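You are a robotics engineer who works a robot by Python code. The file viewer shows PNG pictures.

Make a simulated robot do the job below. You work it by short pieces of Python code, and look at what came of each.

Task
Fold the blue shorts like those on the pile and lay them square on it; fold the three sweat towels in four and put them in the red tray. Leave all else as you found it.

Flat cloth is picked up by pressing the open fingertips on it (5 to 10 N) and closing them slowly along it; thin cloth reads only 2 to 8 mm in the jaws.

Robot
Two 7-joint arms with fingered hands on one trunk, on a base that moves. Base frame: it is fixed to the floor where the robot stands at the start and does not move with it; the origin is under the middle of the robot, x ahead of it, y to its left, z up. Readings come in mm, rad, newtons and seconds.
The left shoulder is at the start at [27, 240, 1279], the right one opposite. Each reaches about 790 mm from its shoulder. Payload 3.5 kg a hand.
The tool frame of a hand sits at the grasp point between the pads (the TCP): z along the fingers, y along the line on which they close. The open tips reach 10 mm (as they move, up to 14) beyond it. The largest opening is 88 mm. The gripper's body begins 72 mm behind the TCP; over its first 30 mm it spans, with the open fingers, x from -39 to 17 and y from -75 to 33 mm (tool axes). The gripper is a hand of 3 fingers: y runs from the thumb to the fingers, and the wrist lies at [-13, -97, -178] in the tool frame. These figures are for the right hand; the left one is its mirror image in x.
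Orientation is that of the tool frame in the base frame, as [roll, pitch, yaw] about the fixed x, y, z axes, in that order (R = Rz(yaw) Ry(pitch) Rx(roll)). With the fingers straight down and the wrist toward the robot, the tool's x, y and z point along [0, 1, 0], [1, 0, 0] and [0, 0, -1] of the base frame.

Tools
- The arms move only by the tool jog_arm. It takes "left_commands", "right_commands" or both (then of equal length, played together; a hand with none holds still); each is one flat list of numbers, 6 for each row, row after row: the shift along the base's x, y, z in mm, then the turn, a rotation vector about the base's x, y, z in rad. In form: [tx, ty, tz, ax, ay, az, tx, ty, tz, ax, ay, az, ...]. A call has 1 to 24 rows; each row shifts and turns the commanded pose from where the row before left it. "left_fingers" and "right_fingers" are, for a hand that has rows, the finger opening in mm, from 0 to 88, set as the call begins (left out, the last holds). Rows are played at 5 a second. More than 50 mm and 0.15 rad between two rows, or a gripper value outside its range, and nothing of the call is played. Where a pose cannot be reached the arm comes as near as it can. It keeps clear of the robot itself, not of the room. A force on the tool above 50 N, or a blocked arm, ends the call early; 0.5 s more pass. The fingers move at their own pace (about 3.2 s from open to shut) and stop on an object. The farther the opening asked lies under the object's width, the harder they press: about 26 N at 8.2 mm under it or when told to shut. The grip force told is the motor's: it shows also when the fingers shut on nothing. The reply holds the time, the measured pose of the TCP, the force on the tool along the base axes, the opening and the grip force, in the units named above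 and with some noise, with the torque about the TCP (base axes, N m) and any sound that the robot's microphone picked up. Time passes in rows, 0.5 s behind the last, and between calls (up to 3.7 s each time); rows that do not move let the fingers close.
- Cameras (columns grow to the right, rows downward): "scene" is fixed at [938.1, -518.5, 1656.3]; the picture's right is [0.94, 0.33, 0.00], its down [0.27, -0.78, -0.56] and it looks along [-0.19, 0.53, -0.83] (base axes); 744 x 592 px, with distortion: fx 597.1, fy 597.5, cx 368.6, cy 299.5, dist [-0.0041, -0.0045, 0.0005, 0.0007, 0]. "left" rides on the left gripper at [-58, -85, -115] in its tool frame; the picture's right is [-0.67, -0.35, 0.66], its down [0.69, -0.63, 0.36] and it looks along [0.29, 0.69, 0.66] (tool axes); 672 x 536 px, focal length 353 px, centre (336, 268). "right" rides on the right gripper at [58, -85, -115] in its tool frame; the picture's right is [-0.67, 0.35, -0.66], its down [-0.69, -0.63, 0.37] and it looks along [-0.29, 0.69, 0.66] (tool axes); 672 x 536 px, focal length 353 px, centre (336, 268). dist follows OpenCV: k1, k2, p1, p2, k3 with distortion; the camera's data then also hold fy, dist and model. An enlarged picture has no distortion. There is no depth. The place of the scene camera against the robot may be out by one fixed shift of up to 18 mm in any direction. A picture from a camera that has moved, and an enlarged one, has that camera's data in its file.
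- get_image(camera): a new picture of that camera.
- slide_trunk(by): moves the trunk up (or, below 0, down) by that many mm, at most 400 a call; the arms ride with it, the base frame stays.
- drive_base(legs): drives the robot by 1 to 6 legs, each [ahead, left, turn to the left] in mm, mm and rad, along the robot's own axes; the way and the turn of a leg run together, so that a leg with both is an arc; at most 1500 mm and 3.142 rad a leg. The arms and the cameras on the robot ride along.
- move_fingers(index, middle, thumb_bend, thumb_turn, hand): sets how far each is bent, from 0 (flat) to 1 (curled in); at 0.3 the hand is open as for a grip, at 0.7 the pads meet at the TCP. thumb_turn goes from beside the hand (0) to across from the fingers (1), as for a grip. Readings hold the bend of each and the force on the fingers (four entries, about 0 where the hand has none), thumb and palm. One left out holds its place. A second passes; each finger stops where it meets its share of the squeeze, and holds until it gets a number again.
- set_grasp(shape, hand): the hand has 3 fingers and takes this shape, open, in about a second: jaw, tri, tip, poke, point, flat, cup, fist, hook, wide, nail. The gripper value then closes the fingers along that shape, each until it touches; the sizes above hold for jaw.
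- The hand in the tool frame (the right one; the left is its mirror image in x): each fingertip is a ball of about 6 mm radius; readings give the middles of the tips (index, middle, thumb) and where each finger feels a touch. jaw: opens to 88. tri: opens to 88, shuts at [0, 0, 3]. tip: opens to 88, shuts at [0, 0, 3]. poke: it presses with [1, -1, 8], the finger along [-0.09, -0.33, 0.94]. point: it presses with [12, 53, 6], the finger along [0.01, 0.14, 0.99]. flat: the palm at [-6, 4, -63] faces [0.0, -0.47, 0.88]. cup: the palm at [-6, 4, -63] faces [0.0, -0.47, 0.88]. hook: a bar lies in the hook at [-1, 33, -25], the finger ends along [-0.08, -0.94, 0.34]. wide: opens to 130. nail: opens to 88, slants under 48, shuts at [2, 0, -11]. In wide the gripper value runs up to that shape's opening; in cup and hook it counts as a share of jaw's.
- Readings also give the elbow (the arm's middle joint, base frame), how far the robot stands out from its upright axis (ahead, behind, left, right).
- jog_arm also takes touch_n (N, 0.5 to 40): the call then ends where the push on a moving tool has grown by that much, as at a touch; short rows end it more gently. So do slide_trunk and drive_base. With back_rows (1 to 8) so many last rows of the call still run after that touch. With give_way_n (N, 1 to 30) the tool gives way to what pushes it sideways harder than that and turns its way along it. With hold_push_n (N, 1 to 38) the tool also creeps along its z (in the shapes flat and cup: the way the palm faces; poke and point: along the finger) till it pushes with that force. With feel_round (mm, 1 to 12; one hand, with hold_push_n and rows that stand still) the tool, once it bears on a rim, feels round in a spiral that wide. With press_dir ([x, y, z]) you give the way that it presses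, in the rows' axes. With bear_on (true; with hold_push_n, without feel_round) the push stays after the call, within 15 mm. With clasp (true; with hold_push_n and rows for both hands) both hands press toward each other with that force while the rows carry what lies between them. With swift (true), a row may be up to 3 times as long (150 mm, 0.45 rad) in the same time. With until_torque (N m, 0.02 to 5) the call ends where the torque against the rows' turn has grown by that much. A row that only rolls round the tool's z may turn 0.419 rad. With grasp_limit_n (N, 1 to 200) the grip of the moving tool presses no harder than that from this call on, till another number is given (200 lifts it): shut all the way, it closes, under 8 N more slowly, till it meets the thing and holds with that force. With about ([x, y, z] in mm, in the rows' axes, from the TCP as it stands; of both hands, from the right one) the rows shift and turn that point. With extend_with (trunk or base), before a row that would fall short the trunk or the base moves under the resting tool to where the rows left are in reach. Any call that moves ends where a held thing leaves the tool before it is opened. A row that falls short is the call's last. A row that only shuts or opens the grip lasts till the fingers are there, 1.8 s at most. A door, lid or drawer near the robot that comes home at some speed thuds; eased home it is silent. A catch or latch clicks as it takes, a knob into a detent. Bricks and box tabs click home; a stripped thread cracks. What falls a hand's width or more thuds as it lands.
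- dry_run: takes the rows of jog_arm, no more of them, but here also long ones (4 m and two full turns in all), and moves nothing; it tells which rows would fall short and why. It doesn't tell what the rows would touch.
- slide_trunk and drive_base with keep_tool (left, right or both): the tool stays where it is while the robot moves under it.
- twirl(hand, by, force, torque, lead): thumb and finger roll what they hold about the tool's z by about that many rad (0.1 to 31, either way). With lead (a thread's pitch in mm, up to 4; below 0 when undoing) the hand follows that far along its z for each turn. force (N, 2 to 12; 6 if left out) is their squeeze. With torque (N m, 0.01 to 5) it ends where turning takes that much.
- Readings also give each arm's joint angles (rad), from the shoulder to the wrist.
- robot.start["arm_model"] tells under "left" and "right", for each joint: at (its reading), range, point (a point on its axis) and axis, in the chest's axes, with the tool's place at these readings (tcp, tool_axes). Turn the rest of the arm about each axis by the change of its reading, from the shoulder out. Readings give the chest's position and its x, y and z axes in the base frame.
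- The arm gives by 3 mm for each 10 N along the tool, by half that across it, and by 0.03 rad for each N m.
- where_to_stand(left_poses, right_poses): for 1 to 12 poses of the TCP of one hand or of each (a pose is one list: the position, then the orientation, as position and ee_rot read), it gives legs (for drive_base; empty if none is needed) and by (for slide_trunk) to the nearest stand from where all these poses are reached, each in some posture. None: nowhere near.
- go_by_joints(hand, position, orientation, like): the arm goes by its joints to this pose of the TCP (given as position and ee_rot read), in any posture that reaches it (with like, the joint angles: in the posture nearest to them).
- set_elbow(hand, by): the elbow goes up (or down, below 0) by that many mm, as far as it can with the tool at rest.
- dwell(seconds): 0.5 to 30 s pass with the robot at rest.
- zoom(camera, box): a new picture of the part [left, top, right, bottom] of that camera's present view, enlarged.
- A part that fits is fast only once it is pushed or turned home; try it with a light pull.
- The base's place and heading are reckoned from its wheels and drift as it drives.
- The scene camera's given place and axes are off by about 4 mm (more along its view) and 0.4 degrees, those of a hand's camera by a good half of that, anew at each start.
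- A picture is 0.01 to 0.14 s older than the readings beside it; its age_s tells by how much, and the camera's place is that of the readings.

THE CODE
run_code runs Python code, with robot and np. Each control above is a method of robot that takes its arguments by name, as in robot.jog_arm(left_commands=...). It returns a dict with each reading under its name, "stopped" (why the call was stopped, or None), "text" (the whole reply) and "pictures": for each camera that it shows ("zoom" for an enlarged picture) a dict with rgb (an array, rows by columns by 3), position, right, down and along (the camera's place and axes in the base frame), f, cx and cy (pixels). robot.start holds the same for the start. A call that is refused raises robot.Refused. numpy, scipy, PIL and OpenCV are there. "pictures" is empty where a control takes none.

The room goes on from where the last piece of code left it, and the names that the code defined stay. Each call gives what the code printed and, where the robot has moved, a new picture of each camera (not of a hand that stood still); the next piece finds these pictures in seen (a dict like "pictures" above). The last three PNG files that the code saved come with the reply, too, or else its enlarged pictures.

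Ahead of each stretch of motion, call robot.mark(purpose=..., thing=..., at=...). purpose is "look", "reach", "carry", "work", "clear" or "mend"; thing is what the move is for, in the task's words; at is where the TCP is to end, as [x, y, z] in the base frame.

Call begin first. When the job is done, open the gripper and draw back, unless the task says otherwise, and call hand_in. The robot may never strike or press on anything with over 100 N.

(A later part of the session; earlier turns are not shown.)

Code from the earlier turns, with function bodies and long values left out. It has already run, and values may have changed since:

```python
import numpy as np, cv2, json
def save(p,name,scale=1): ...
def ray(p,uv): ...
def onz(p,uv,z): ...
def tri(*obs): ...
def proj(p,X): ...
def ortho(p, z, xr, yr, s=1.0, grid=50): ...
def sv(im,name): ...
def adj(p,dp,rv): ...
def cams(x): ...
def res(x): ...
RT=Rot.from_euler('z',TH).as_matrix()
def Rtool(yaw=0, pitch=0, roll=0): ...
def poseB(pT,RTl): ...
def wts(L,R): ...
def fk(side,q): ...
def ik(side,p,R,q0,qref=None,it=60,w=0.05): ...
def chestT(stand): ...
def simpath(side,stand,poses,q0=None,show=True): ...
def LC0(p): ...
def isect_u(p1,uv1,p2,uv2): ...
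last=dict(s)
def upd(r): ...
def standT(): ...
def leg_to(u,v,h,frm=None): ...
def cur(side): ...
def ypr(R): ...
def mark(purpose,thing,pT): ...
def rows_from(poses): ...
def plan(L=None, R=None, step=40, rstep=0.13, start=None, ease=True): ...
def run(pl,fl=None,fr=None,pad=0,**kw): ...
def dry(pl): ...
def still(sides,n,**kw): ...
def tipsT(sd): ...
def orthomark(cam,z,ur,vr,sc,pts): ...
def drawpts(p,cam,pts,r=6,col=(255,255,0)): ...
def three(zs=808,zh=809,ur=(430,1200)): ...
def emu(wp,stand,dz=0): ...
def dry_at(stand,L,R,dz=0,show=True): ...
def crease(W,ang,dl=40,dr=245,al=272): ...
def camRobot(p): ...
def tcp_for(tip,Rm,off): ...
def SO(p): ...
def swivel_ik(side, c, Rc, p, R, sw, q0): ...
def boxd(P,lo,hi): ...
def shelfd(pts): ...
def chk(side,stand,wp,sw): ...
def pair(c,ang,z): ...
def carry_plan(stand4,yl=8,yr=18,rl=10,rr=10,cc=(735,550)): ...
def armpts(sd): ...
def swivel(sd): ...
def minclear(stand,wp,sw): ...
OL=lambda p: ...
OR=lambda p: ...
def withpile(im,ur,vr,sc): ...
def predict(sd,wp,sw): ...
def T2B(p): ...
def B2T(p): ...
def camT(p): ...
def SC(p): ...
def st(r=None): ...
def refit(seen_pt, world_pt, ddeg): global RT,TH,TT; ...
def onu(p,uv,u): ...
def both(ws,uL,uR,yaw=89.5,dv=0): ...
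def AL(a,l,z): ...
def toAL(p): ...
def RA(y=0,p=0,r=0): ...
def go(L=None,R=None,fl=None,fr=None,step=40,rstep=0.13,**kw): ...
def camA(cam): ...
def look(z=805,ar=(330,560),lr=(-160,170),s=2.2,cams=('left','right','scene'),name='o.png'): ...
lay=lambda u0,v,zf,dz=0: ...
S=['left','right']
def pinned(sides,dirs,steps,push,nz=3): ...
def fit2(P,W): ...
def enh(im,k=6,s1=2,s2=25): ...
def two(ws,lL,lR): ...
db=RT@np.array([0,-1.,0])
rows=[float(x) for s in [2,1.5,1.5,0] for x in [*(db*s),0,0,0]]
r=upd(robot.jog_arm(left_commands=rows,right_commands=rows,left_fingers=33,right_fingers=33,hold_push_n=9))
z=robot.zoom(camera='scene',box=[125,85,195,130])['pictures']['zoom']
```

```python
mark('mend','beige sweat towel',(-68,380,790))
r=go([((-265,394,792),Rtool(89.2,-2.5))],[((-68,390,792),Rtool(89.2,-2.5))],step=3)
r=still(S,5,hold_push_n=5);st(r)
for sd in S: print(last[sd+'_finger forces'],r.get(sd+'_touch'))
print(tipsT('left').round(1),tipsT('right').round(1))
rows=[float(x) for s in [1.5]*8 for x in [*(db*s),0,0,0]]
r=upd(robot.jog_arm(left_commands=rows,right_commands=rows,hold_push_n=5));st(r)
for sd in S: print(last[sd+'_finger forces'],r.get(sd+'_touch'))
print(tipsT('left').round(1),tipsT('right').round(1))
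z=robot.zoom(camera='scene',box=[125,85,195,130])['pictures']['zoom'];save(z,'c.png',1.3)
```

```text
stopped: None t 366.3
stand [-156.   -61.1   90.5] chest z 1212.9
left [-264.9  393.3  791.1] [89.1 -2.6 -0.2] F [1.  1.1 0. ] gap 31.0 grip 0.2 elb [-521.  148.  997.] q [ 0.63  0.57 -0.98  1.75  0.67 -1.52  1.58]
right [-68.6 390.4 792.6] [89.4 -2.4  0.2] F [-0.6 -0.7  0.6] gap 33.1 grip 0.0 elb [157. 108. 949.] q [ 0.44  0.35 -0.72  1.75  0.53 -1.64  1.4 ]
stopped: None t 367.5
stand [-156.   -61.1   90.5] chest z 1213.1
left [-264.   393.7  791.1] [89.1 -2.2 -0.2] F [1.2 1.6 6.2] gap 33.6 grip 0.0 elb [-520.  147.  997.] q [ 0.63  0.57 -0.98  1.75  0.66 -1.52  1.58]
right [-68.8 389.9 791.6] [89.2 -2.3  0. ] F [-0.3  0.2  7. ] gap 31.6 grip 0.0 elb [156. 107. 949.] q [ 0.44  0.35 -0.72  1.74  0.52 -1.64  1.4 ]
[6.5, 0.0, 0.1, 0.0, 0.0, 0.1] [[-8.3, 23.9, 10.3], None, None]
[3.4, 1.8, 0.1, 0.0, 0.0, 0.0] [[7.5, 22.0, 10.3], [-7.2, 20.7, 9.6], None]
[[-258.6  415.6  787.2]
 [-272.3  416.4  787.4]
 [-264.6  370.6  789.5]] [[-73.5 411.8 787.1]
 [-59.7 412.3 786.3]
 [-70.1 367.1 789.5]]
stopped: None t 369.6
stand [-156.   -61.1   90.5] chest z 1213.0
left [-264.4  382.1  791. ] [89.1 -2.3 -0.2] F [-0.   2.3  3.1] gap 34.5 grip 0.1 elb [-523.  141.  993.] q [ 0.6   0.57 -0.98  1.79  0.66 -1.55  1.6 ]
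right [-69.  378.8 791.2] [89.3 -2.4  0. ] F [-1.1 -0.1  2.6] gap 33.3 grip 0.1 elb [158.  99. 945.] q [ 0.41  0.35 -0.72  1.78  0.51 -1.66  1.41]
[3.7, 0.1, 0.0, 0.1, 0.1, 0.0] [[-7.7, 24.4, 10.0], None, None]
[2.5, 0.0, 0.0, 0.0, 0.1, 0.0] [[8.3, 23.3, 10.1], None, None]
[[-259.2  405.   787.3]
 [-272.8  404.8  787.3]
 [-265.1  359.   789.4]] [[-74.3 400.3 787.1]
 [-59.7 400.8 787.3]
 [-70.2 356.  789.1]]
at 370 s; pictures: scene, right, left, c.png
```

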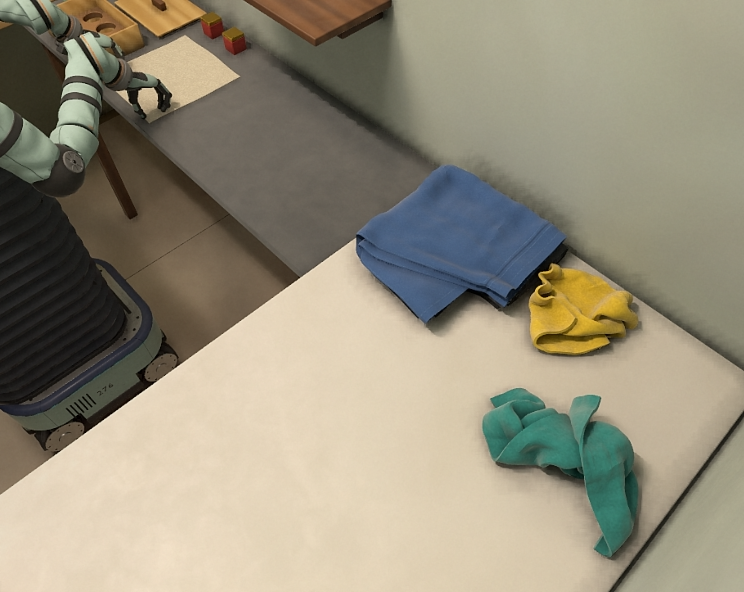

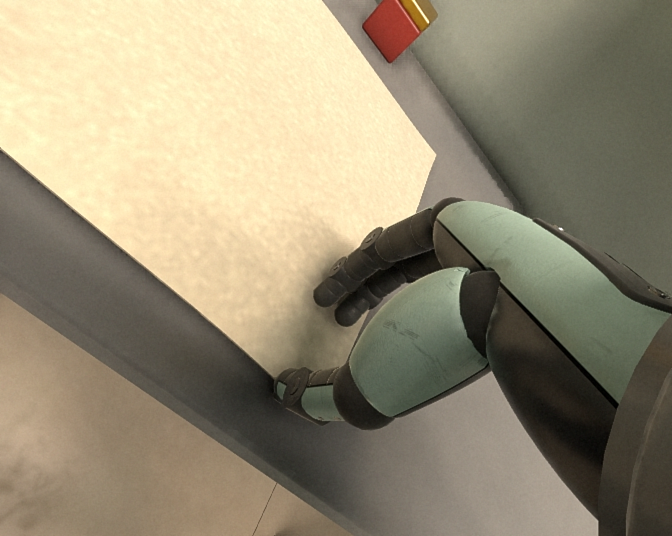

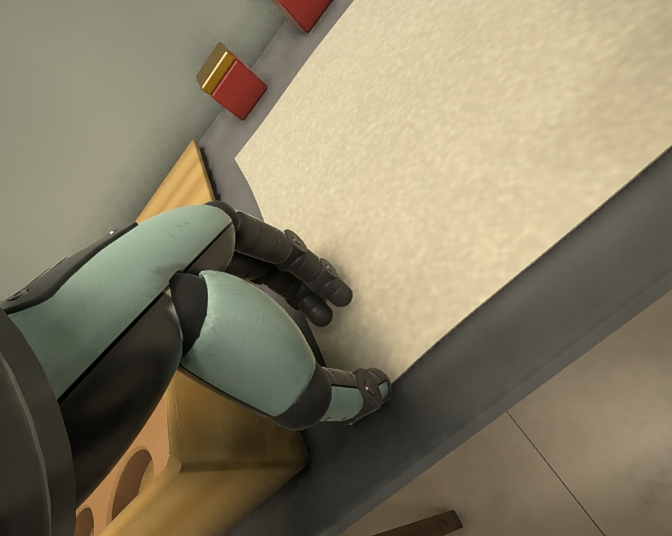

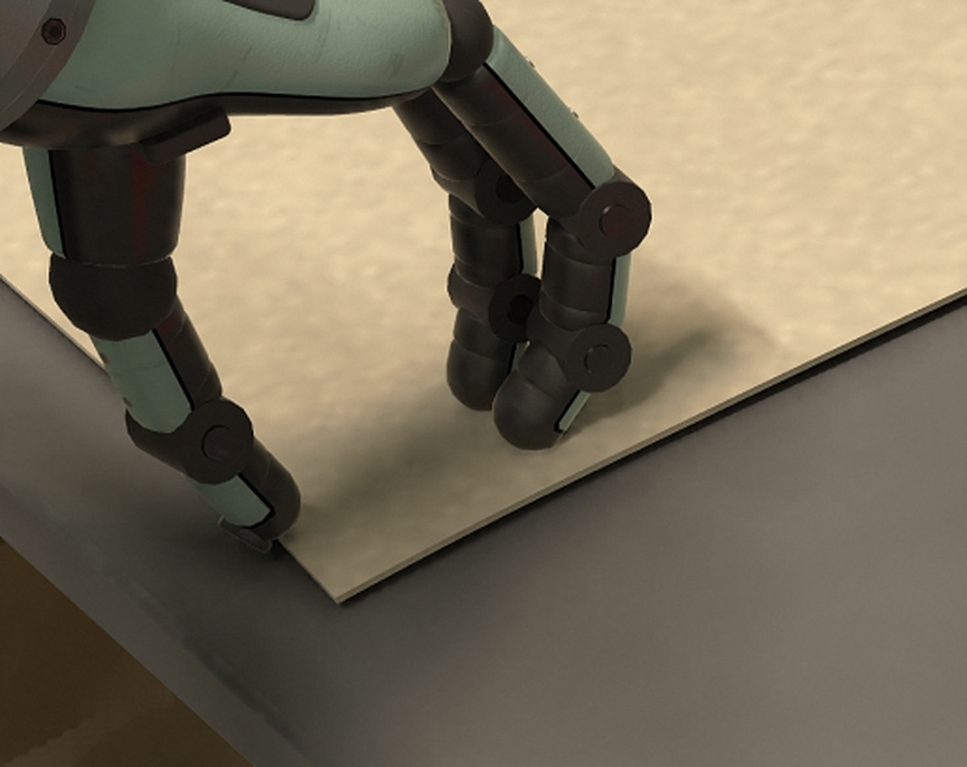

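```python
mark('mend','beige sweat towel',(-68,411,789))
r=go([((-265,386,797),Rtool(89.2,-1)),((-265,412,798),Rtool(89.2,1.5)),((-265,415,795),Rtool(89.2,1.5))],[((-68,383,797),Rtool(89.2,-1)),((-68,408,798),Rtool(89.2,1.5)),((-68,411,795),Rtool(89.2,1.5))],step=4,fl=88,fr=88)
r=still(S,7,hold_push_n=6);st(r)
for sd in S: print(last[sd+'_finger forces'],r.get(sd+'_touch'),last[sd+'_fingertips'])
print(tipsT('left').round(1),tipsT('right').round(1))
z=robot.zoom(camera='scene',box=[125,80,205,130])['pictures']['zoom'];save(z,'c.png',1.3)
```

```text
stopped: None t 372.1
stand [-156.   -61.1   90.5] chest z 1213.0
left [-265.1  414.3  793.6] [89.1  0.9  0.3] F [ 0.9  0.8 -0.2] gap 83.2 grip 0.1 elb [-516.  152.  998.] q [ 0.64  0.56 -0.97  1.71  0.6  -1.47  1.57]
right [-67.8 411.  793.6] [88.9  1.2  0.1] F [ 0.1 -1.3  0. ] gap 80.3 grip 0.0 elb [155. 115. 952.] q [ 0.46  0.35 -0.72  1.7   0.45 -1.56  1.39]
stopped: None t 374.2
stand [-156.   -61.1   90.5] chest z 1213.0
left [-265.1  414.2  787.8] [89.1  1.6  0.4] F [-0.8 -0.8  5.8] gap 81.5 grip 0.0 elb [-514.  151.  996.] q [ 0.64  0.55 -0.98  1.69  0.56 -1.44  1.56]
right [-68.  410.3 788.2] [88.9  1.5  0.1] F [-0.5 -1.   5.3] gap 80.0 grip 0.1 elb [155. 114. 951.] q [ 0.46  0.35 -0.73  1.68  0.43 -1.53  1.39]
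[0.1, 4.8, 0.0, 0.1, 1.2, 0.0] [None, [7.4, 53.2, 9.3], [0.4, -50.7, 6.1]] [[-5.2, 48.6, 1.6], [8.9, 50.1, 2.9], [0.4, -50.6, 0.9]]
[0.1, 3.3, 0.0, 0.0, 1.7, 0.1] [None, [-7.8, 52.6, 9.1], [0.1, -51.3, 5.5]] [[4.9, 49.4, 1.4], [-9.0, 50.9, 3.2], [0.6, -50.7, 1.0]]
[[-259.1  462.7  787.5]
 [-273.2  464.5  786.3]
 [-266.3  363.6  785.5]] [[-72.  459.8 788.1]
 [-58.1 461.1 786.3]
 [-69.5 359.7 785.9]]
at 375 s; pictures: scene, right, left, c.png
```

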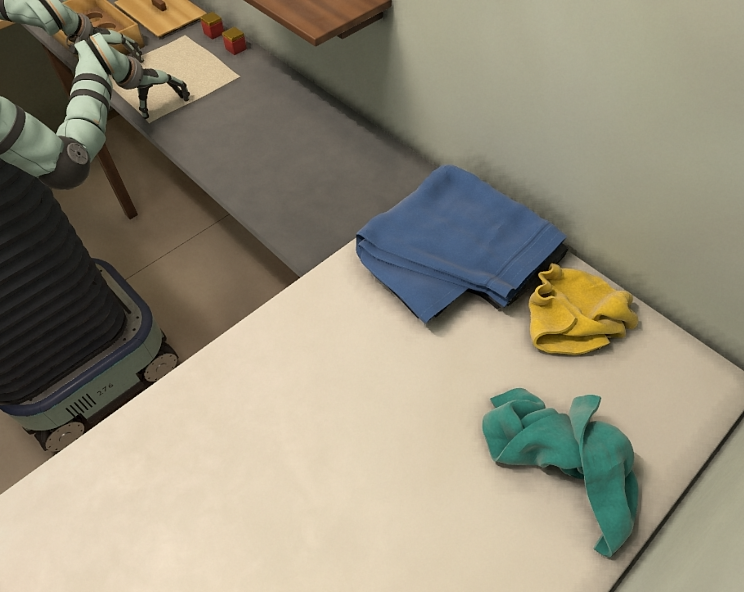

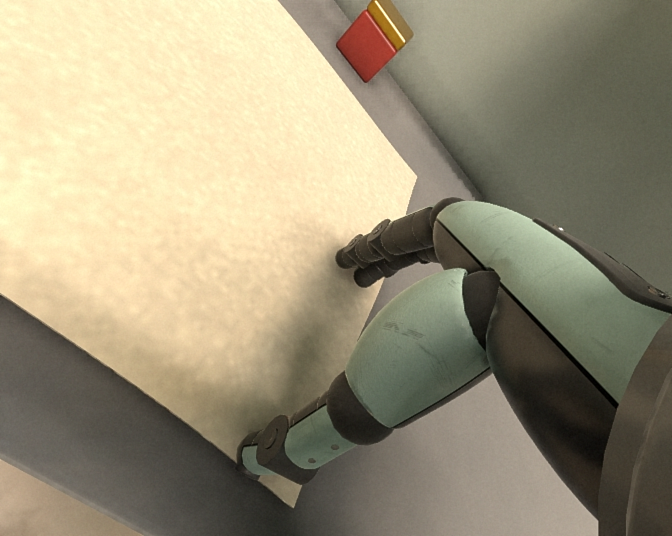

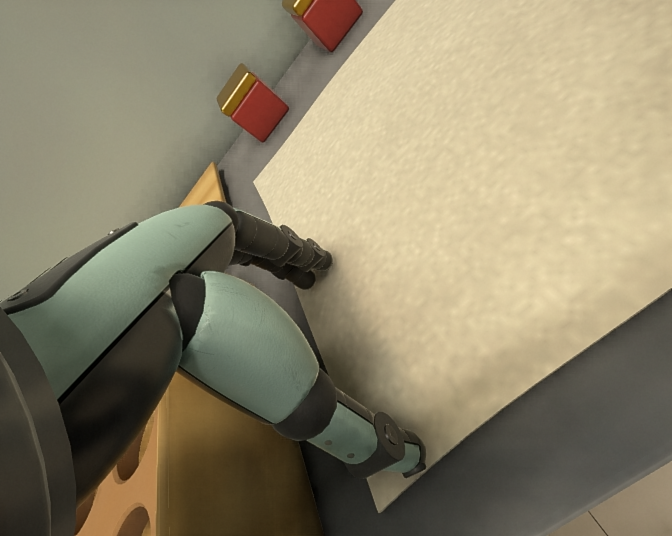

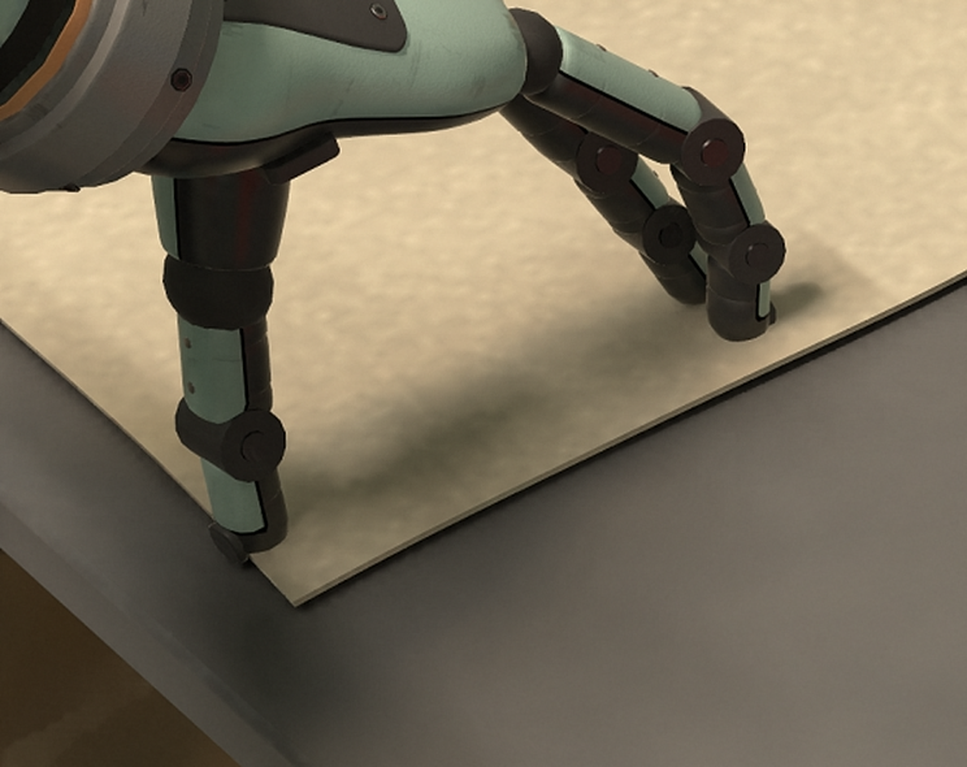

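```python
mark('work','beige sweat towel',(-68,411,789))
r=still(S,3,hold_push_n=6,left_fingers=62,right_fingers=62,grasp_limit_n=7);st(r)
for sd in S: print(last[sd+'_finger forces'],r.get(sd+'_touch'),last[sd+'_fingertips'])
print(tipsT('left').round(1),tipsT('right').round(1))
z=robot.zoom(camera='scene',box=[125,80,205,130])['pictures']['zoom'];save(z,'c.png',1.3)
```

```text
stopped: stopped in row 3 (right hand): the held thing left the tool; the commanded pose is now the measured one t 377.9
stand [-156.   -61.1   90.5] chest z 1212.9
left [-264.3  413.7  790.1] [89.   0.6  0.1] F [ 0.1 -1.   2. ] gap 51.0 grip 7.2 elb [-515.  152.  997.] q [ 0.64  0.55 -0.98  1.7   0.6  -1.46  1.56]
right [-68.  409.7 790.3] [88.9  0.8  0.2] F [-0.3 -0.4  1.9] gap 59.7 grip 0.2 elb [154. 115. 951.] q [ 0.46  0.35 -0.72  1.69  0.45 -1.55  1.39]
[0.1, 0.0, 0.1, 0.1, 3.2, 0.0] [None, None, [-2.7, -34.5, 9.5]] [[-5.6, 30.8, 3.8], [9.4, 33.8, 2.9], [0.2, -30.9, 2.8]]
[0.1, 1.2, 0.1, 0.0, 0.0, 0.0] [None, [-8.1, 36.9, 10.3], None] [[4.3, 36.9, 3.3], [-9.1, 35.9, 2.5], [0.2, -36.7, 1.6]]
[[-258.1  444.4  786.6]
 [-273.1  447.7  787.6]
 [-265.   382.9  787. ]] [[-71.7 446.8 787.5]
 [-58.3 445.5 788.3]
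 [-68.9 373.1 788.2]]
at 378 s; pictures: scene, right, left, c.png
```

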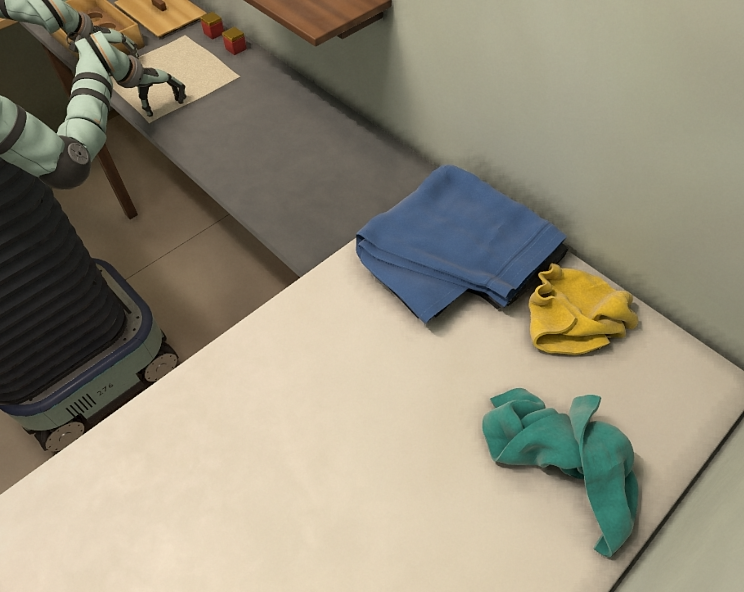

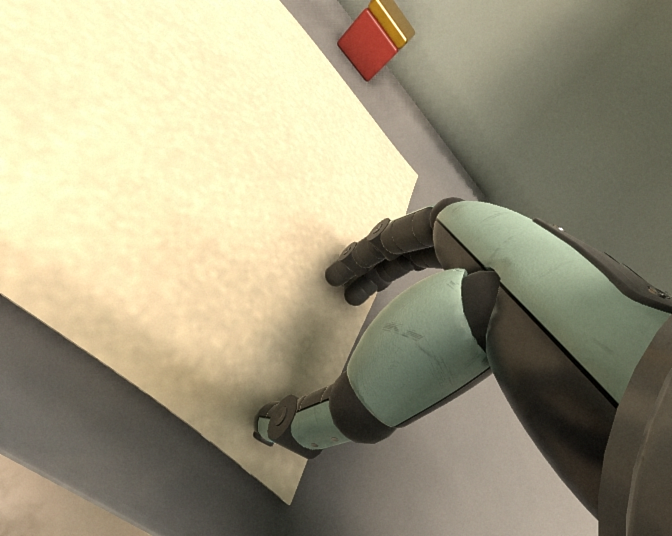

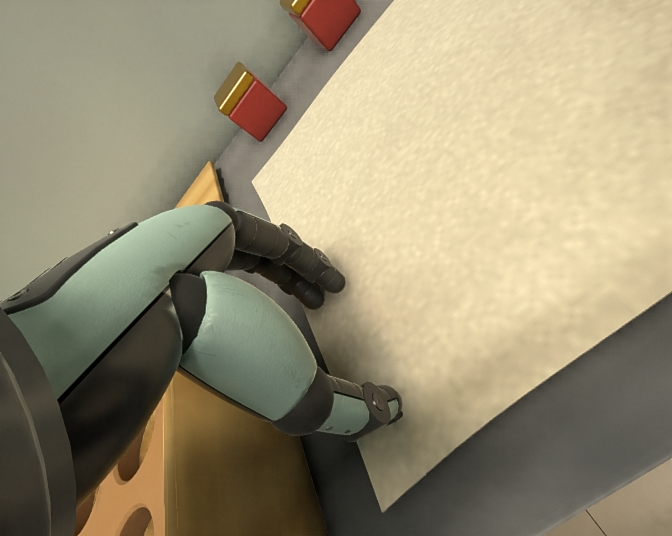

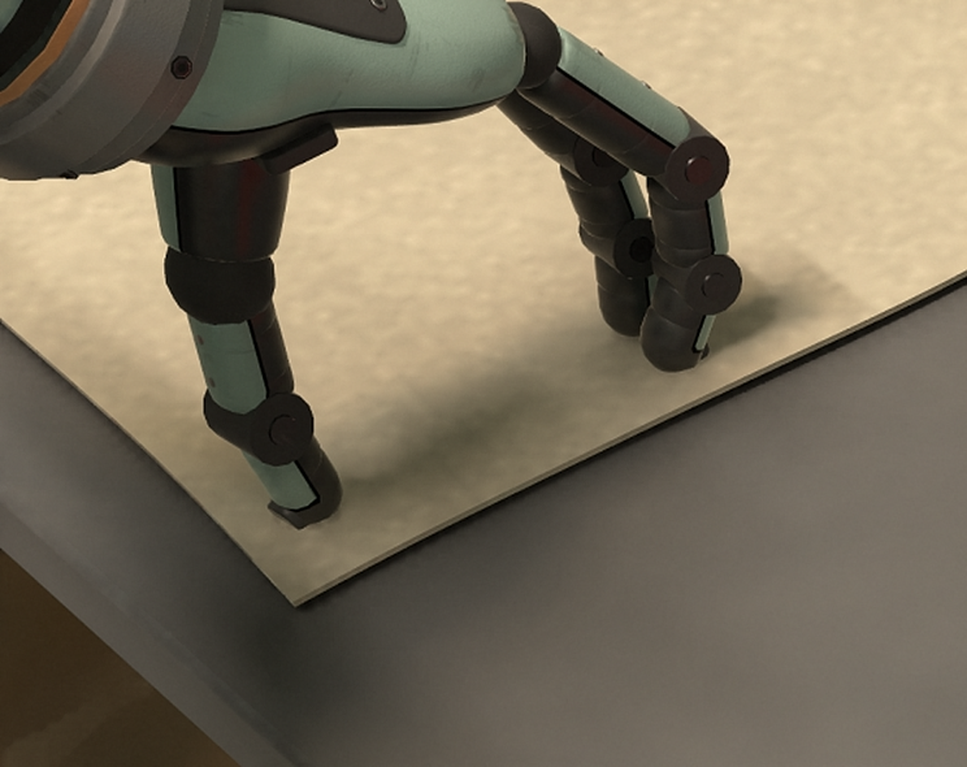

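```python
mark('mend','beige sweat towel',(-68,423,788))
r=go([((-265,410,796),Rtool(89.2,2)),((-265,398,796),Rtool(89.2,3)),((-265,397,791),Rtool(89.2,3))],[((-68,406,796),Rtool(89.2,2)),((-68,394,796),Rtool(89.2,3)),((-68,393,791),Rtool(89.2,3))],step=3.2,fl=88,fr=88,grasp_limit_n=200)
r=still(S,4,hold_push_n=4);st(r)
for sd in S: print(last[sd+'_finger forces'],r.get(sd+'_touch'),last[sd+'_fingertips'])
print(tipsT('left').round(1),tipsT('right').round(1))
rows=[float(x) for s in [2]*11 for x in [*(-db*s),0,0,0]]
r=upd(robot.jog_arm(left_commands=rows,right_commands=rows,hold_push_n=4));st(r)
for sd in S: print(last[sd+'_finger forces'],r.get(sd+'_touch'),last[sd+'_fingertips'])
print(tipsT('left').round(1),tipsT('right').round(1))
z=robot.zoom(camera='scene',box=[125,80,205,130])['pictures']['zoom'];save(z,'c.png',1.3)
```

```text
stopped: None t 380.5
stand [-156.   -61.1   90.5] chest z 1213.0
left [-265.4  397.1  790. ] [89.1  3.3 -0.1] F [0.4 0.2 0.3] gap 80.6 grip 0.0 elb [-522.  136.  989.] q [ 0.58  0.56 -0.98  1.77  0.51 -1.47  1.6 ]
right [-68.  392.3 790.7] [89.   2.8 -0.1] F [-0.6 -0.1  0.4] gap 87.9 grip 0.0 elb [159.  97. 945.] q [ 0.4   0.36 -0.74  1.77  0.39 -1.56  1.41]
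stopped: None t 382.3
stand [-156.   -61.1   90.5] chest z 1213.0
left [-265.2  397.   789.1] [89.1  2.9 -0.2] F [ 0.2 -0.1  4.8] gap 78.6 grip 0.1 elb [-521.  137.  989.] q [ 0.59  0.56 -0.98  1.77  0.52 -1.46  1.6 ]
right [-68.2 392.9 788.6] [89.   2.6 -0.1] F [ 0.1 -0.6  3.4] gap 82.1 grip 0.0 elb [158.  99. 945.] q [ 0.4   0.36 -0.74  1.75  0.39 -1.55  1.41]
[0.0, 0.1, 0.0, 0.1, 5.0, 0.1] [None, None, [-2.1, -54.5, 5.9]] [[-4.7, 47.4, 2.2], [9.4, 50.2, 3.0], [0.1, -49.2, 1.6]]
[0.1, 0.0, 0.1, 0.1, 2.9, 0.0] [None, None, [-0.1, -51.7, 5.8]] [[5.2, 50.7, 1.9], [-9.4, 50.4, 3.4], [-0.4, -50.6, 0.1]]
[[-259.8  444.4  789.3]
 [-273.8  447.4  788.6]
 [-266.   347.9  785. ]] [[-72.5 443.7 789. ]
 [-57.9 443.2 787.5]
 [-68.7 342.3 786.2]]
stopped: None t 385.5
stand [-156.   -61.1   90.5] chest z 1213.0
left [-264.3  419.   789. ] [89.1  2.9 -0.2] F [ 0.4 -2.8  5.2] gap 78.9 grip 0.2 elb [-513.  149.  994.] q [ 0.63  0.54 -0.97  1.68  0.53 -1.41  1.56]
right [-67.8 414.5 789.8] [89.   2.9 -0.1] F [-1.4 -1.2  4.2] gap 78.0 grip 0.0 elb [154. 113. 951.] q [ 0.46  0.35 -0.73  1.68  0.4  -1.51  1.38]
[0.0, 0.0, 0.0, 0.0, 5.2, 0.0] [None, None, [-3.1, -55.7, 5.9]] [[-4.7, 47.4, 2.2], [9.4, 50.2, 3.0], [-1.0, -49.8, 1.0]]
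[0.1, 0.1, 0.0, 0.0, 3.9, 0.1] [None, None, [2.7, -51.4, 7.2]] [[5.2, 50.7, 1.9], [-9.4, 50.4, 3.4], [-0.1, -47.6, 0.8]]
[[-258.9  466.4  789.2]
 [-273.   469.5  788.5]
 [-264.1  369.3  785.5]] [[-72.1 465.3 790.5]
 [-57.5 464.8 789. ]
 [-68.5 367.  786.6]]
at 387 s; pictures: scene, right, left, c.png
```

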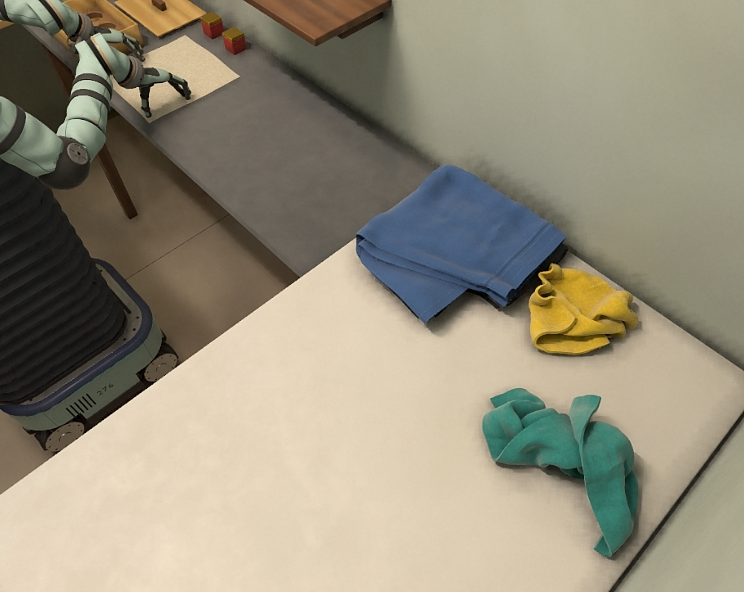

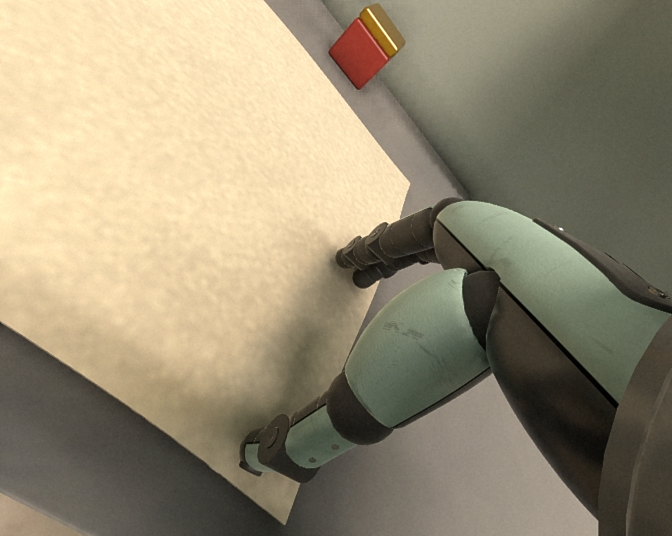

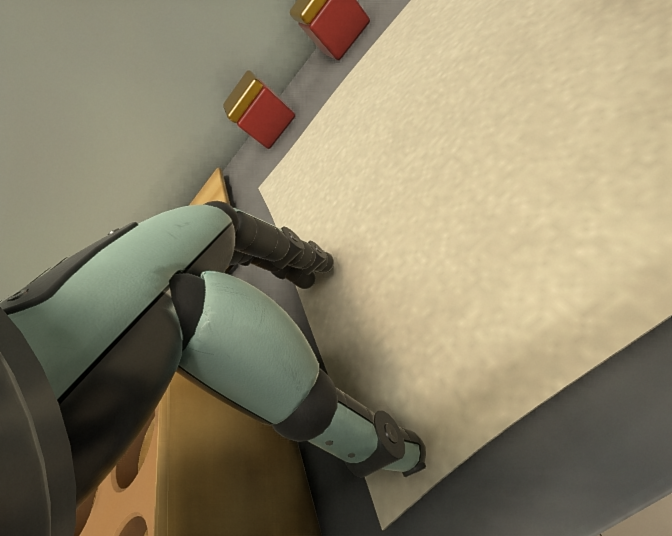

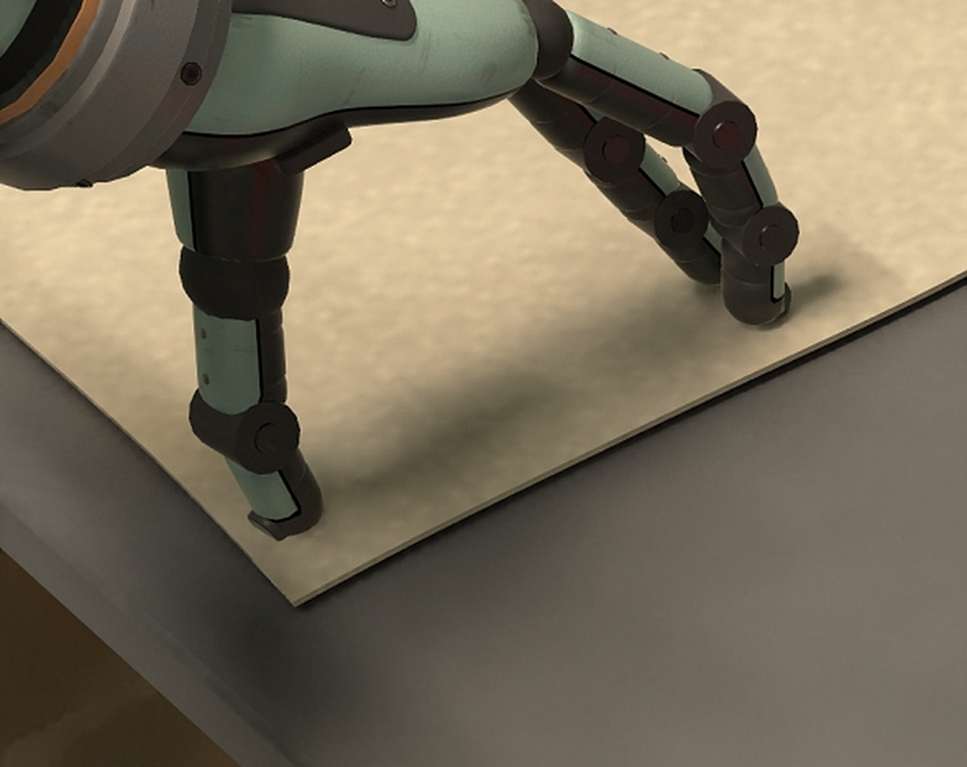

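```python
s0=robot.start['pictures']['scene']['rgb'];s1=robot.get_image(camera='scene')['pictures']['scene']['rgb']
print(robot.start['pictures'].keys())
sv(cv2.resize(s0,None,fx=1.6,fy=1.6,interpolation=cv2.INTER_CUBIC),'a.png')
c=lambda im,b,k:cv2.resize(im[b[1]:b[3],b[0]:b[2]],None,fx=k,fy=k,interpolation=cv2.INTER_CUBIC)
sv(np.hstack([c(s0,(460,240,680,570),2.6),c(s1,(460,240,680,570),2.6)]),'b.png')
sv(np.vstack([c(s0,(60,10,400,260),2.8),c(s1,(60,10,400,140),2.8)]),'c.png')
```

```text
dict_keys(['scene', 'right', 'left'])
at 389 s; pictures: a.png, b.png, c.png
```

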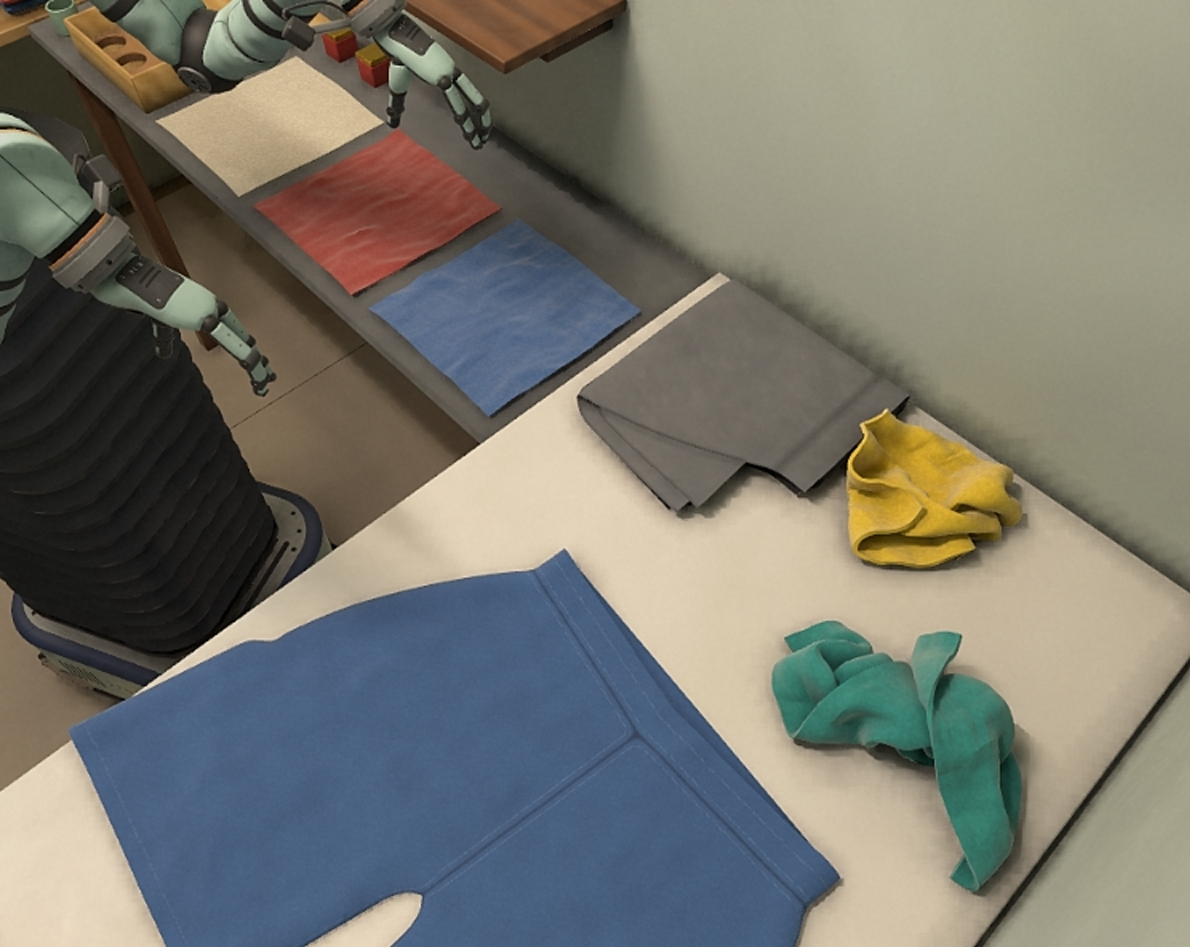

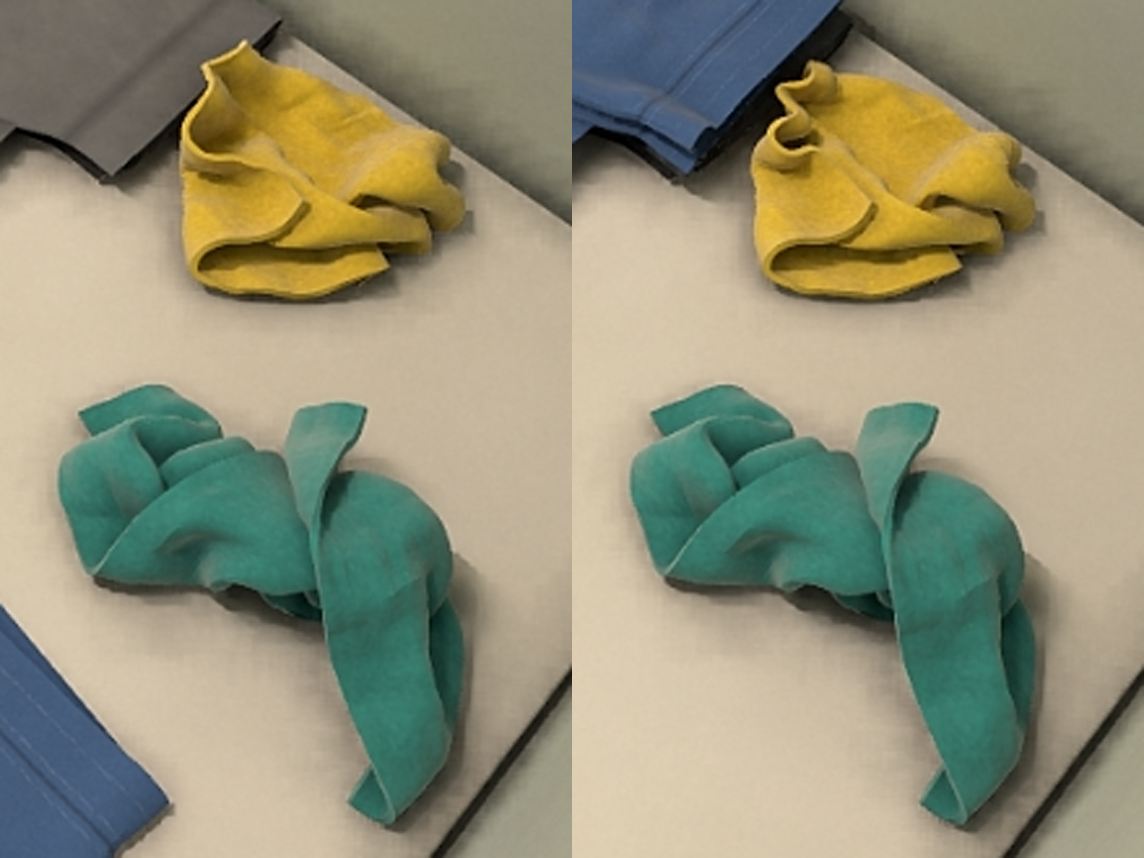

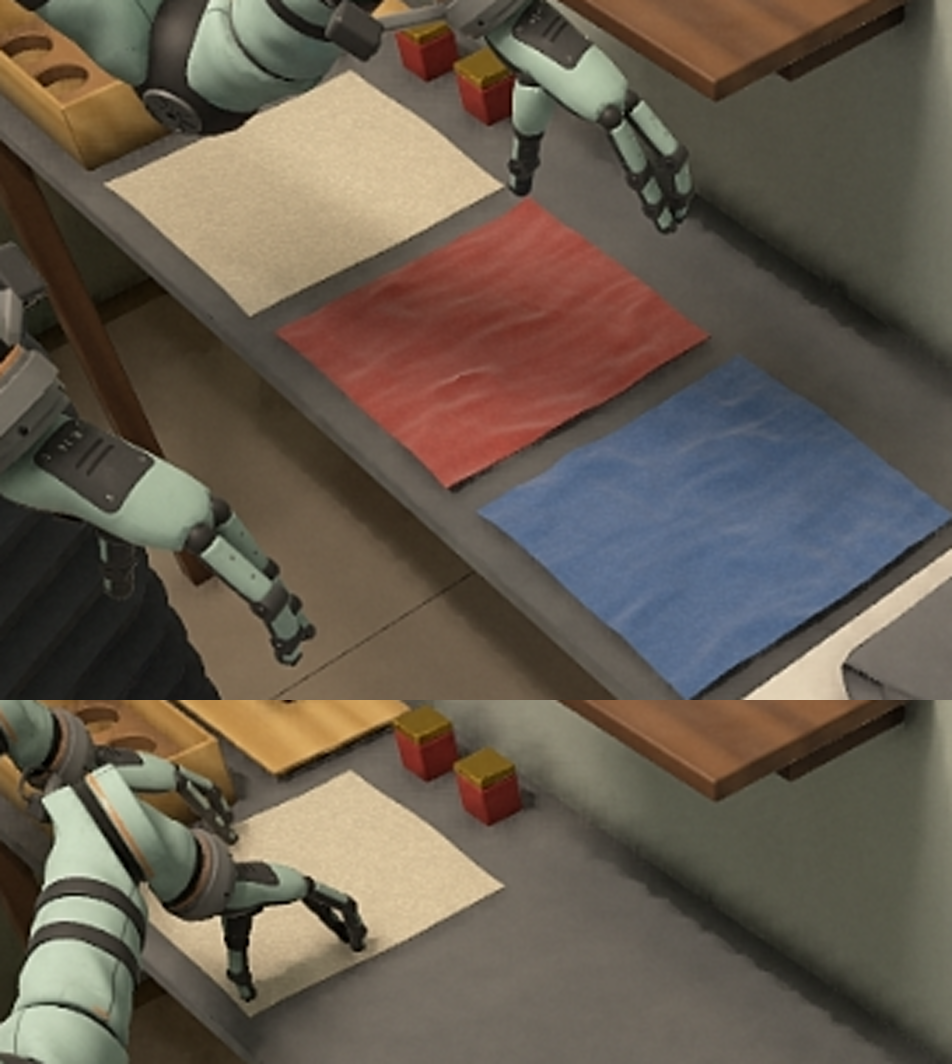

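```python
mark('work','beige sweat towel',(-74,481,788))
r=go([((-264,425,799),Rtool(89.2,2.5)),((-261,478,799),Rtool(89.2,2)),((-261,483,791),Rtool(89.2,2))],[((-68,421,799),Rtool(89.2,2.5)),((-73,475,799),Rtool(89.2,2)),((-73,480,791),Rtool(89.2,2))],step=12)
r=still(S,5,hold_push_n=9);st(r)
for sd in S: print(last[sd+'_finger forces'],r.get(sd+'_touch'),last[sd+'_fingertips'])
print(tipsT('left').round(1),tipsT('right').round(1))
z=robot.zoom(camera='scene',box=[130,50,240,130])['pictures']['zoom'];save(z,'b.png',1.3)
r=still(S,8,hold_push_n=9,left_fingers=0,right_fingers=0);st(r)
for sd in S: print(last[sd+'_finger forces'],r.get(sd+'_touch'),last[sd+'_fingertips'])
z=robot.zoom(camera='scene',box=[130,50,240,130])['pictures']['zoom'];save(z,'c.png',1.3)
```

```text
stopped: None t 391.6
stand [-156.   -61.1   90.5] chest z 1213.0
left [-261.2  484.5  789.5] [89.2  2.4  0.4] F [ 0.1  0.2 -0.3] gap 85.0 grip 0.0 elb [-483.  185. 1012.] q [ 0.77  0.46 -0.95  1.41  0.59 -1.28  1.42]
right [-73.6 481.6 789.8] [89.5  2.2  0.1] F [-0.8 -0.3  1.3] gap 87.9 grip 0.0 elb [130. 161. 974.] q [ 0.63  0.3  -0.7   1.4   0.45 -1.37  1.28]
stopped: None t 393.1
stand [-156.   -61.1   90.5] chest z 1213.1
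left [-262.2  484.7  786.7] [89.2  2.4  0.5] F [0.4 2.3 8.9] gap 84.4 grip 0.0 elb [-481.  186. 1011.] q [ 0.77  0.46 -0.96  1.38  0.58 -1.26  1.41]
right [-73.3 481.5 787.8] [89.4  2.2  0. ] F [ 0.5 -0.7  8.4] gap 82.9 grip 0.0 elb [129. 162. 975.] q [ 0.63  0.3  -0.7   1.38  0.45 -1.35  1.27]
[0.1, 3.5, 0.0, 0.1, 5.7, 0.0] [None, [7.2, 53.2, 9.7], [-0.6, -51.3, 4.0]] [[-4.7, 47.4, 2.2], [8.9, 51.5, 3.3], [0.6, -51.1, -1.0]]
[0.0, 2.7, 0.0, 0.0, 5.4, 0.0] [None, [-8.8, 51.6, 10.1], [0.5, -50.9, 6.7]] [[5.2, 50.7, 1.9], [-9.4, 50.4, 3.4], [0.4, -51.4, 1.4]]
[[-256.9  532.1  786.4]
 [-270.4  536.4  785.6]
 [-263.5  433.6  785.6]] [[-78.  532.3 787.9]
 [-63.4 531.9 786.3]
 [-74.2 430.2 784.4]]
stopped: stopped in row 1 (left hand): the held thing left the tool; the commanded pose is now the measured one t 396.3
stand [-156.   -61.1   90.5] chest z 1212.8
left [-261.6  484.7  788. ] [89.2  2.2  0.4] F [-0.9  0.6 -0.7] gap 9.0 grip 26.3 elb [-482.  186. 1011.] q [ 0.77  0.46 -0.95  1.4   0.59 -1.27  1.41]
right [-73.5 483.3 790.5] [89.5  2.4  0.2] F [ 0.1 -0.2  1.6] gap 41.5 grip 0.0 elb [130. 161. 974.] q [ 0.63  0.3  -0.7   1.4   0.45 -1.36  1.28]
[0.0, 0.0, 0.0, 0.0, 0.0, 0.0] None [[-5.4, 9.3, 1.3], [8.1, -1.1, -0.7], [-1.8, 6.0, -5.0]]
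[0.7, 0.0, 0.0, 0.0, 0.3, 0.1] [[9.0, 12.8, 11.0], None, [-0.3, -44.9, 8.2]] [[4.6, 12.0, 3.3], [-8.5, 11.9, 3.2], [-0.5, -45.0, 1.8]]
at 397 s; pictures: scene, right, left, b.png, c.png
```

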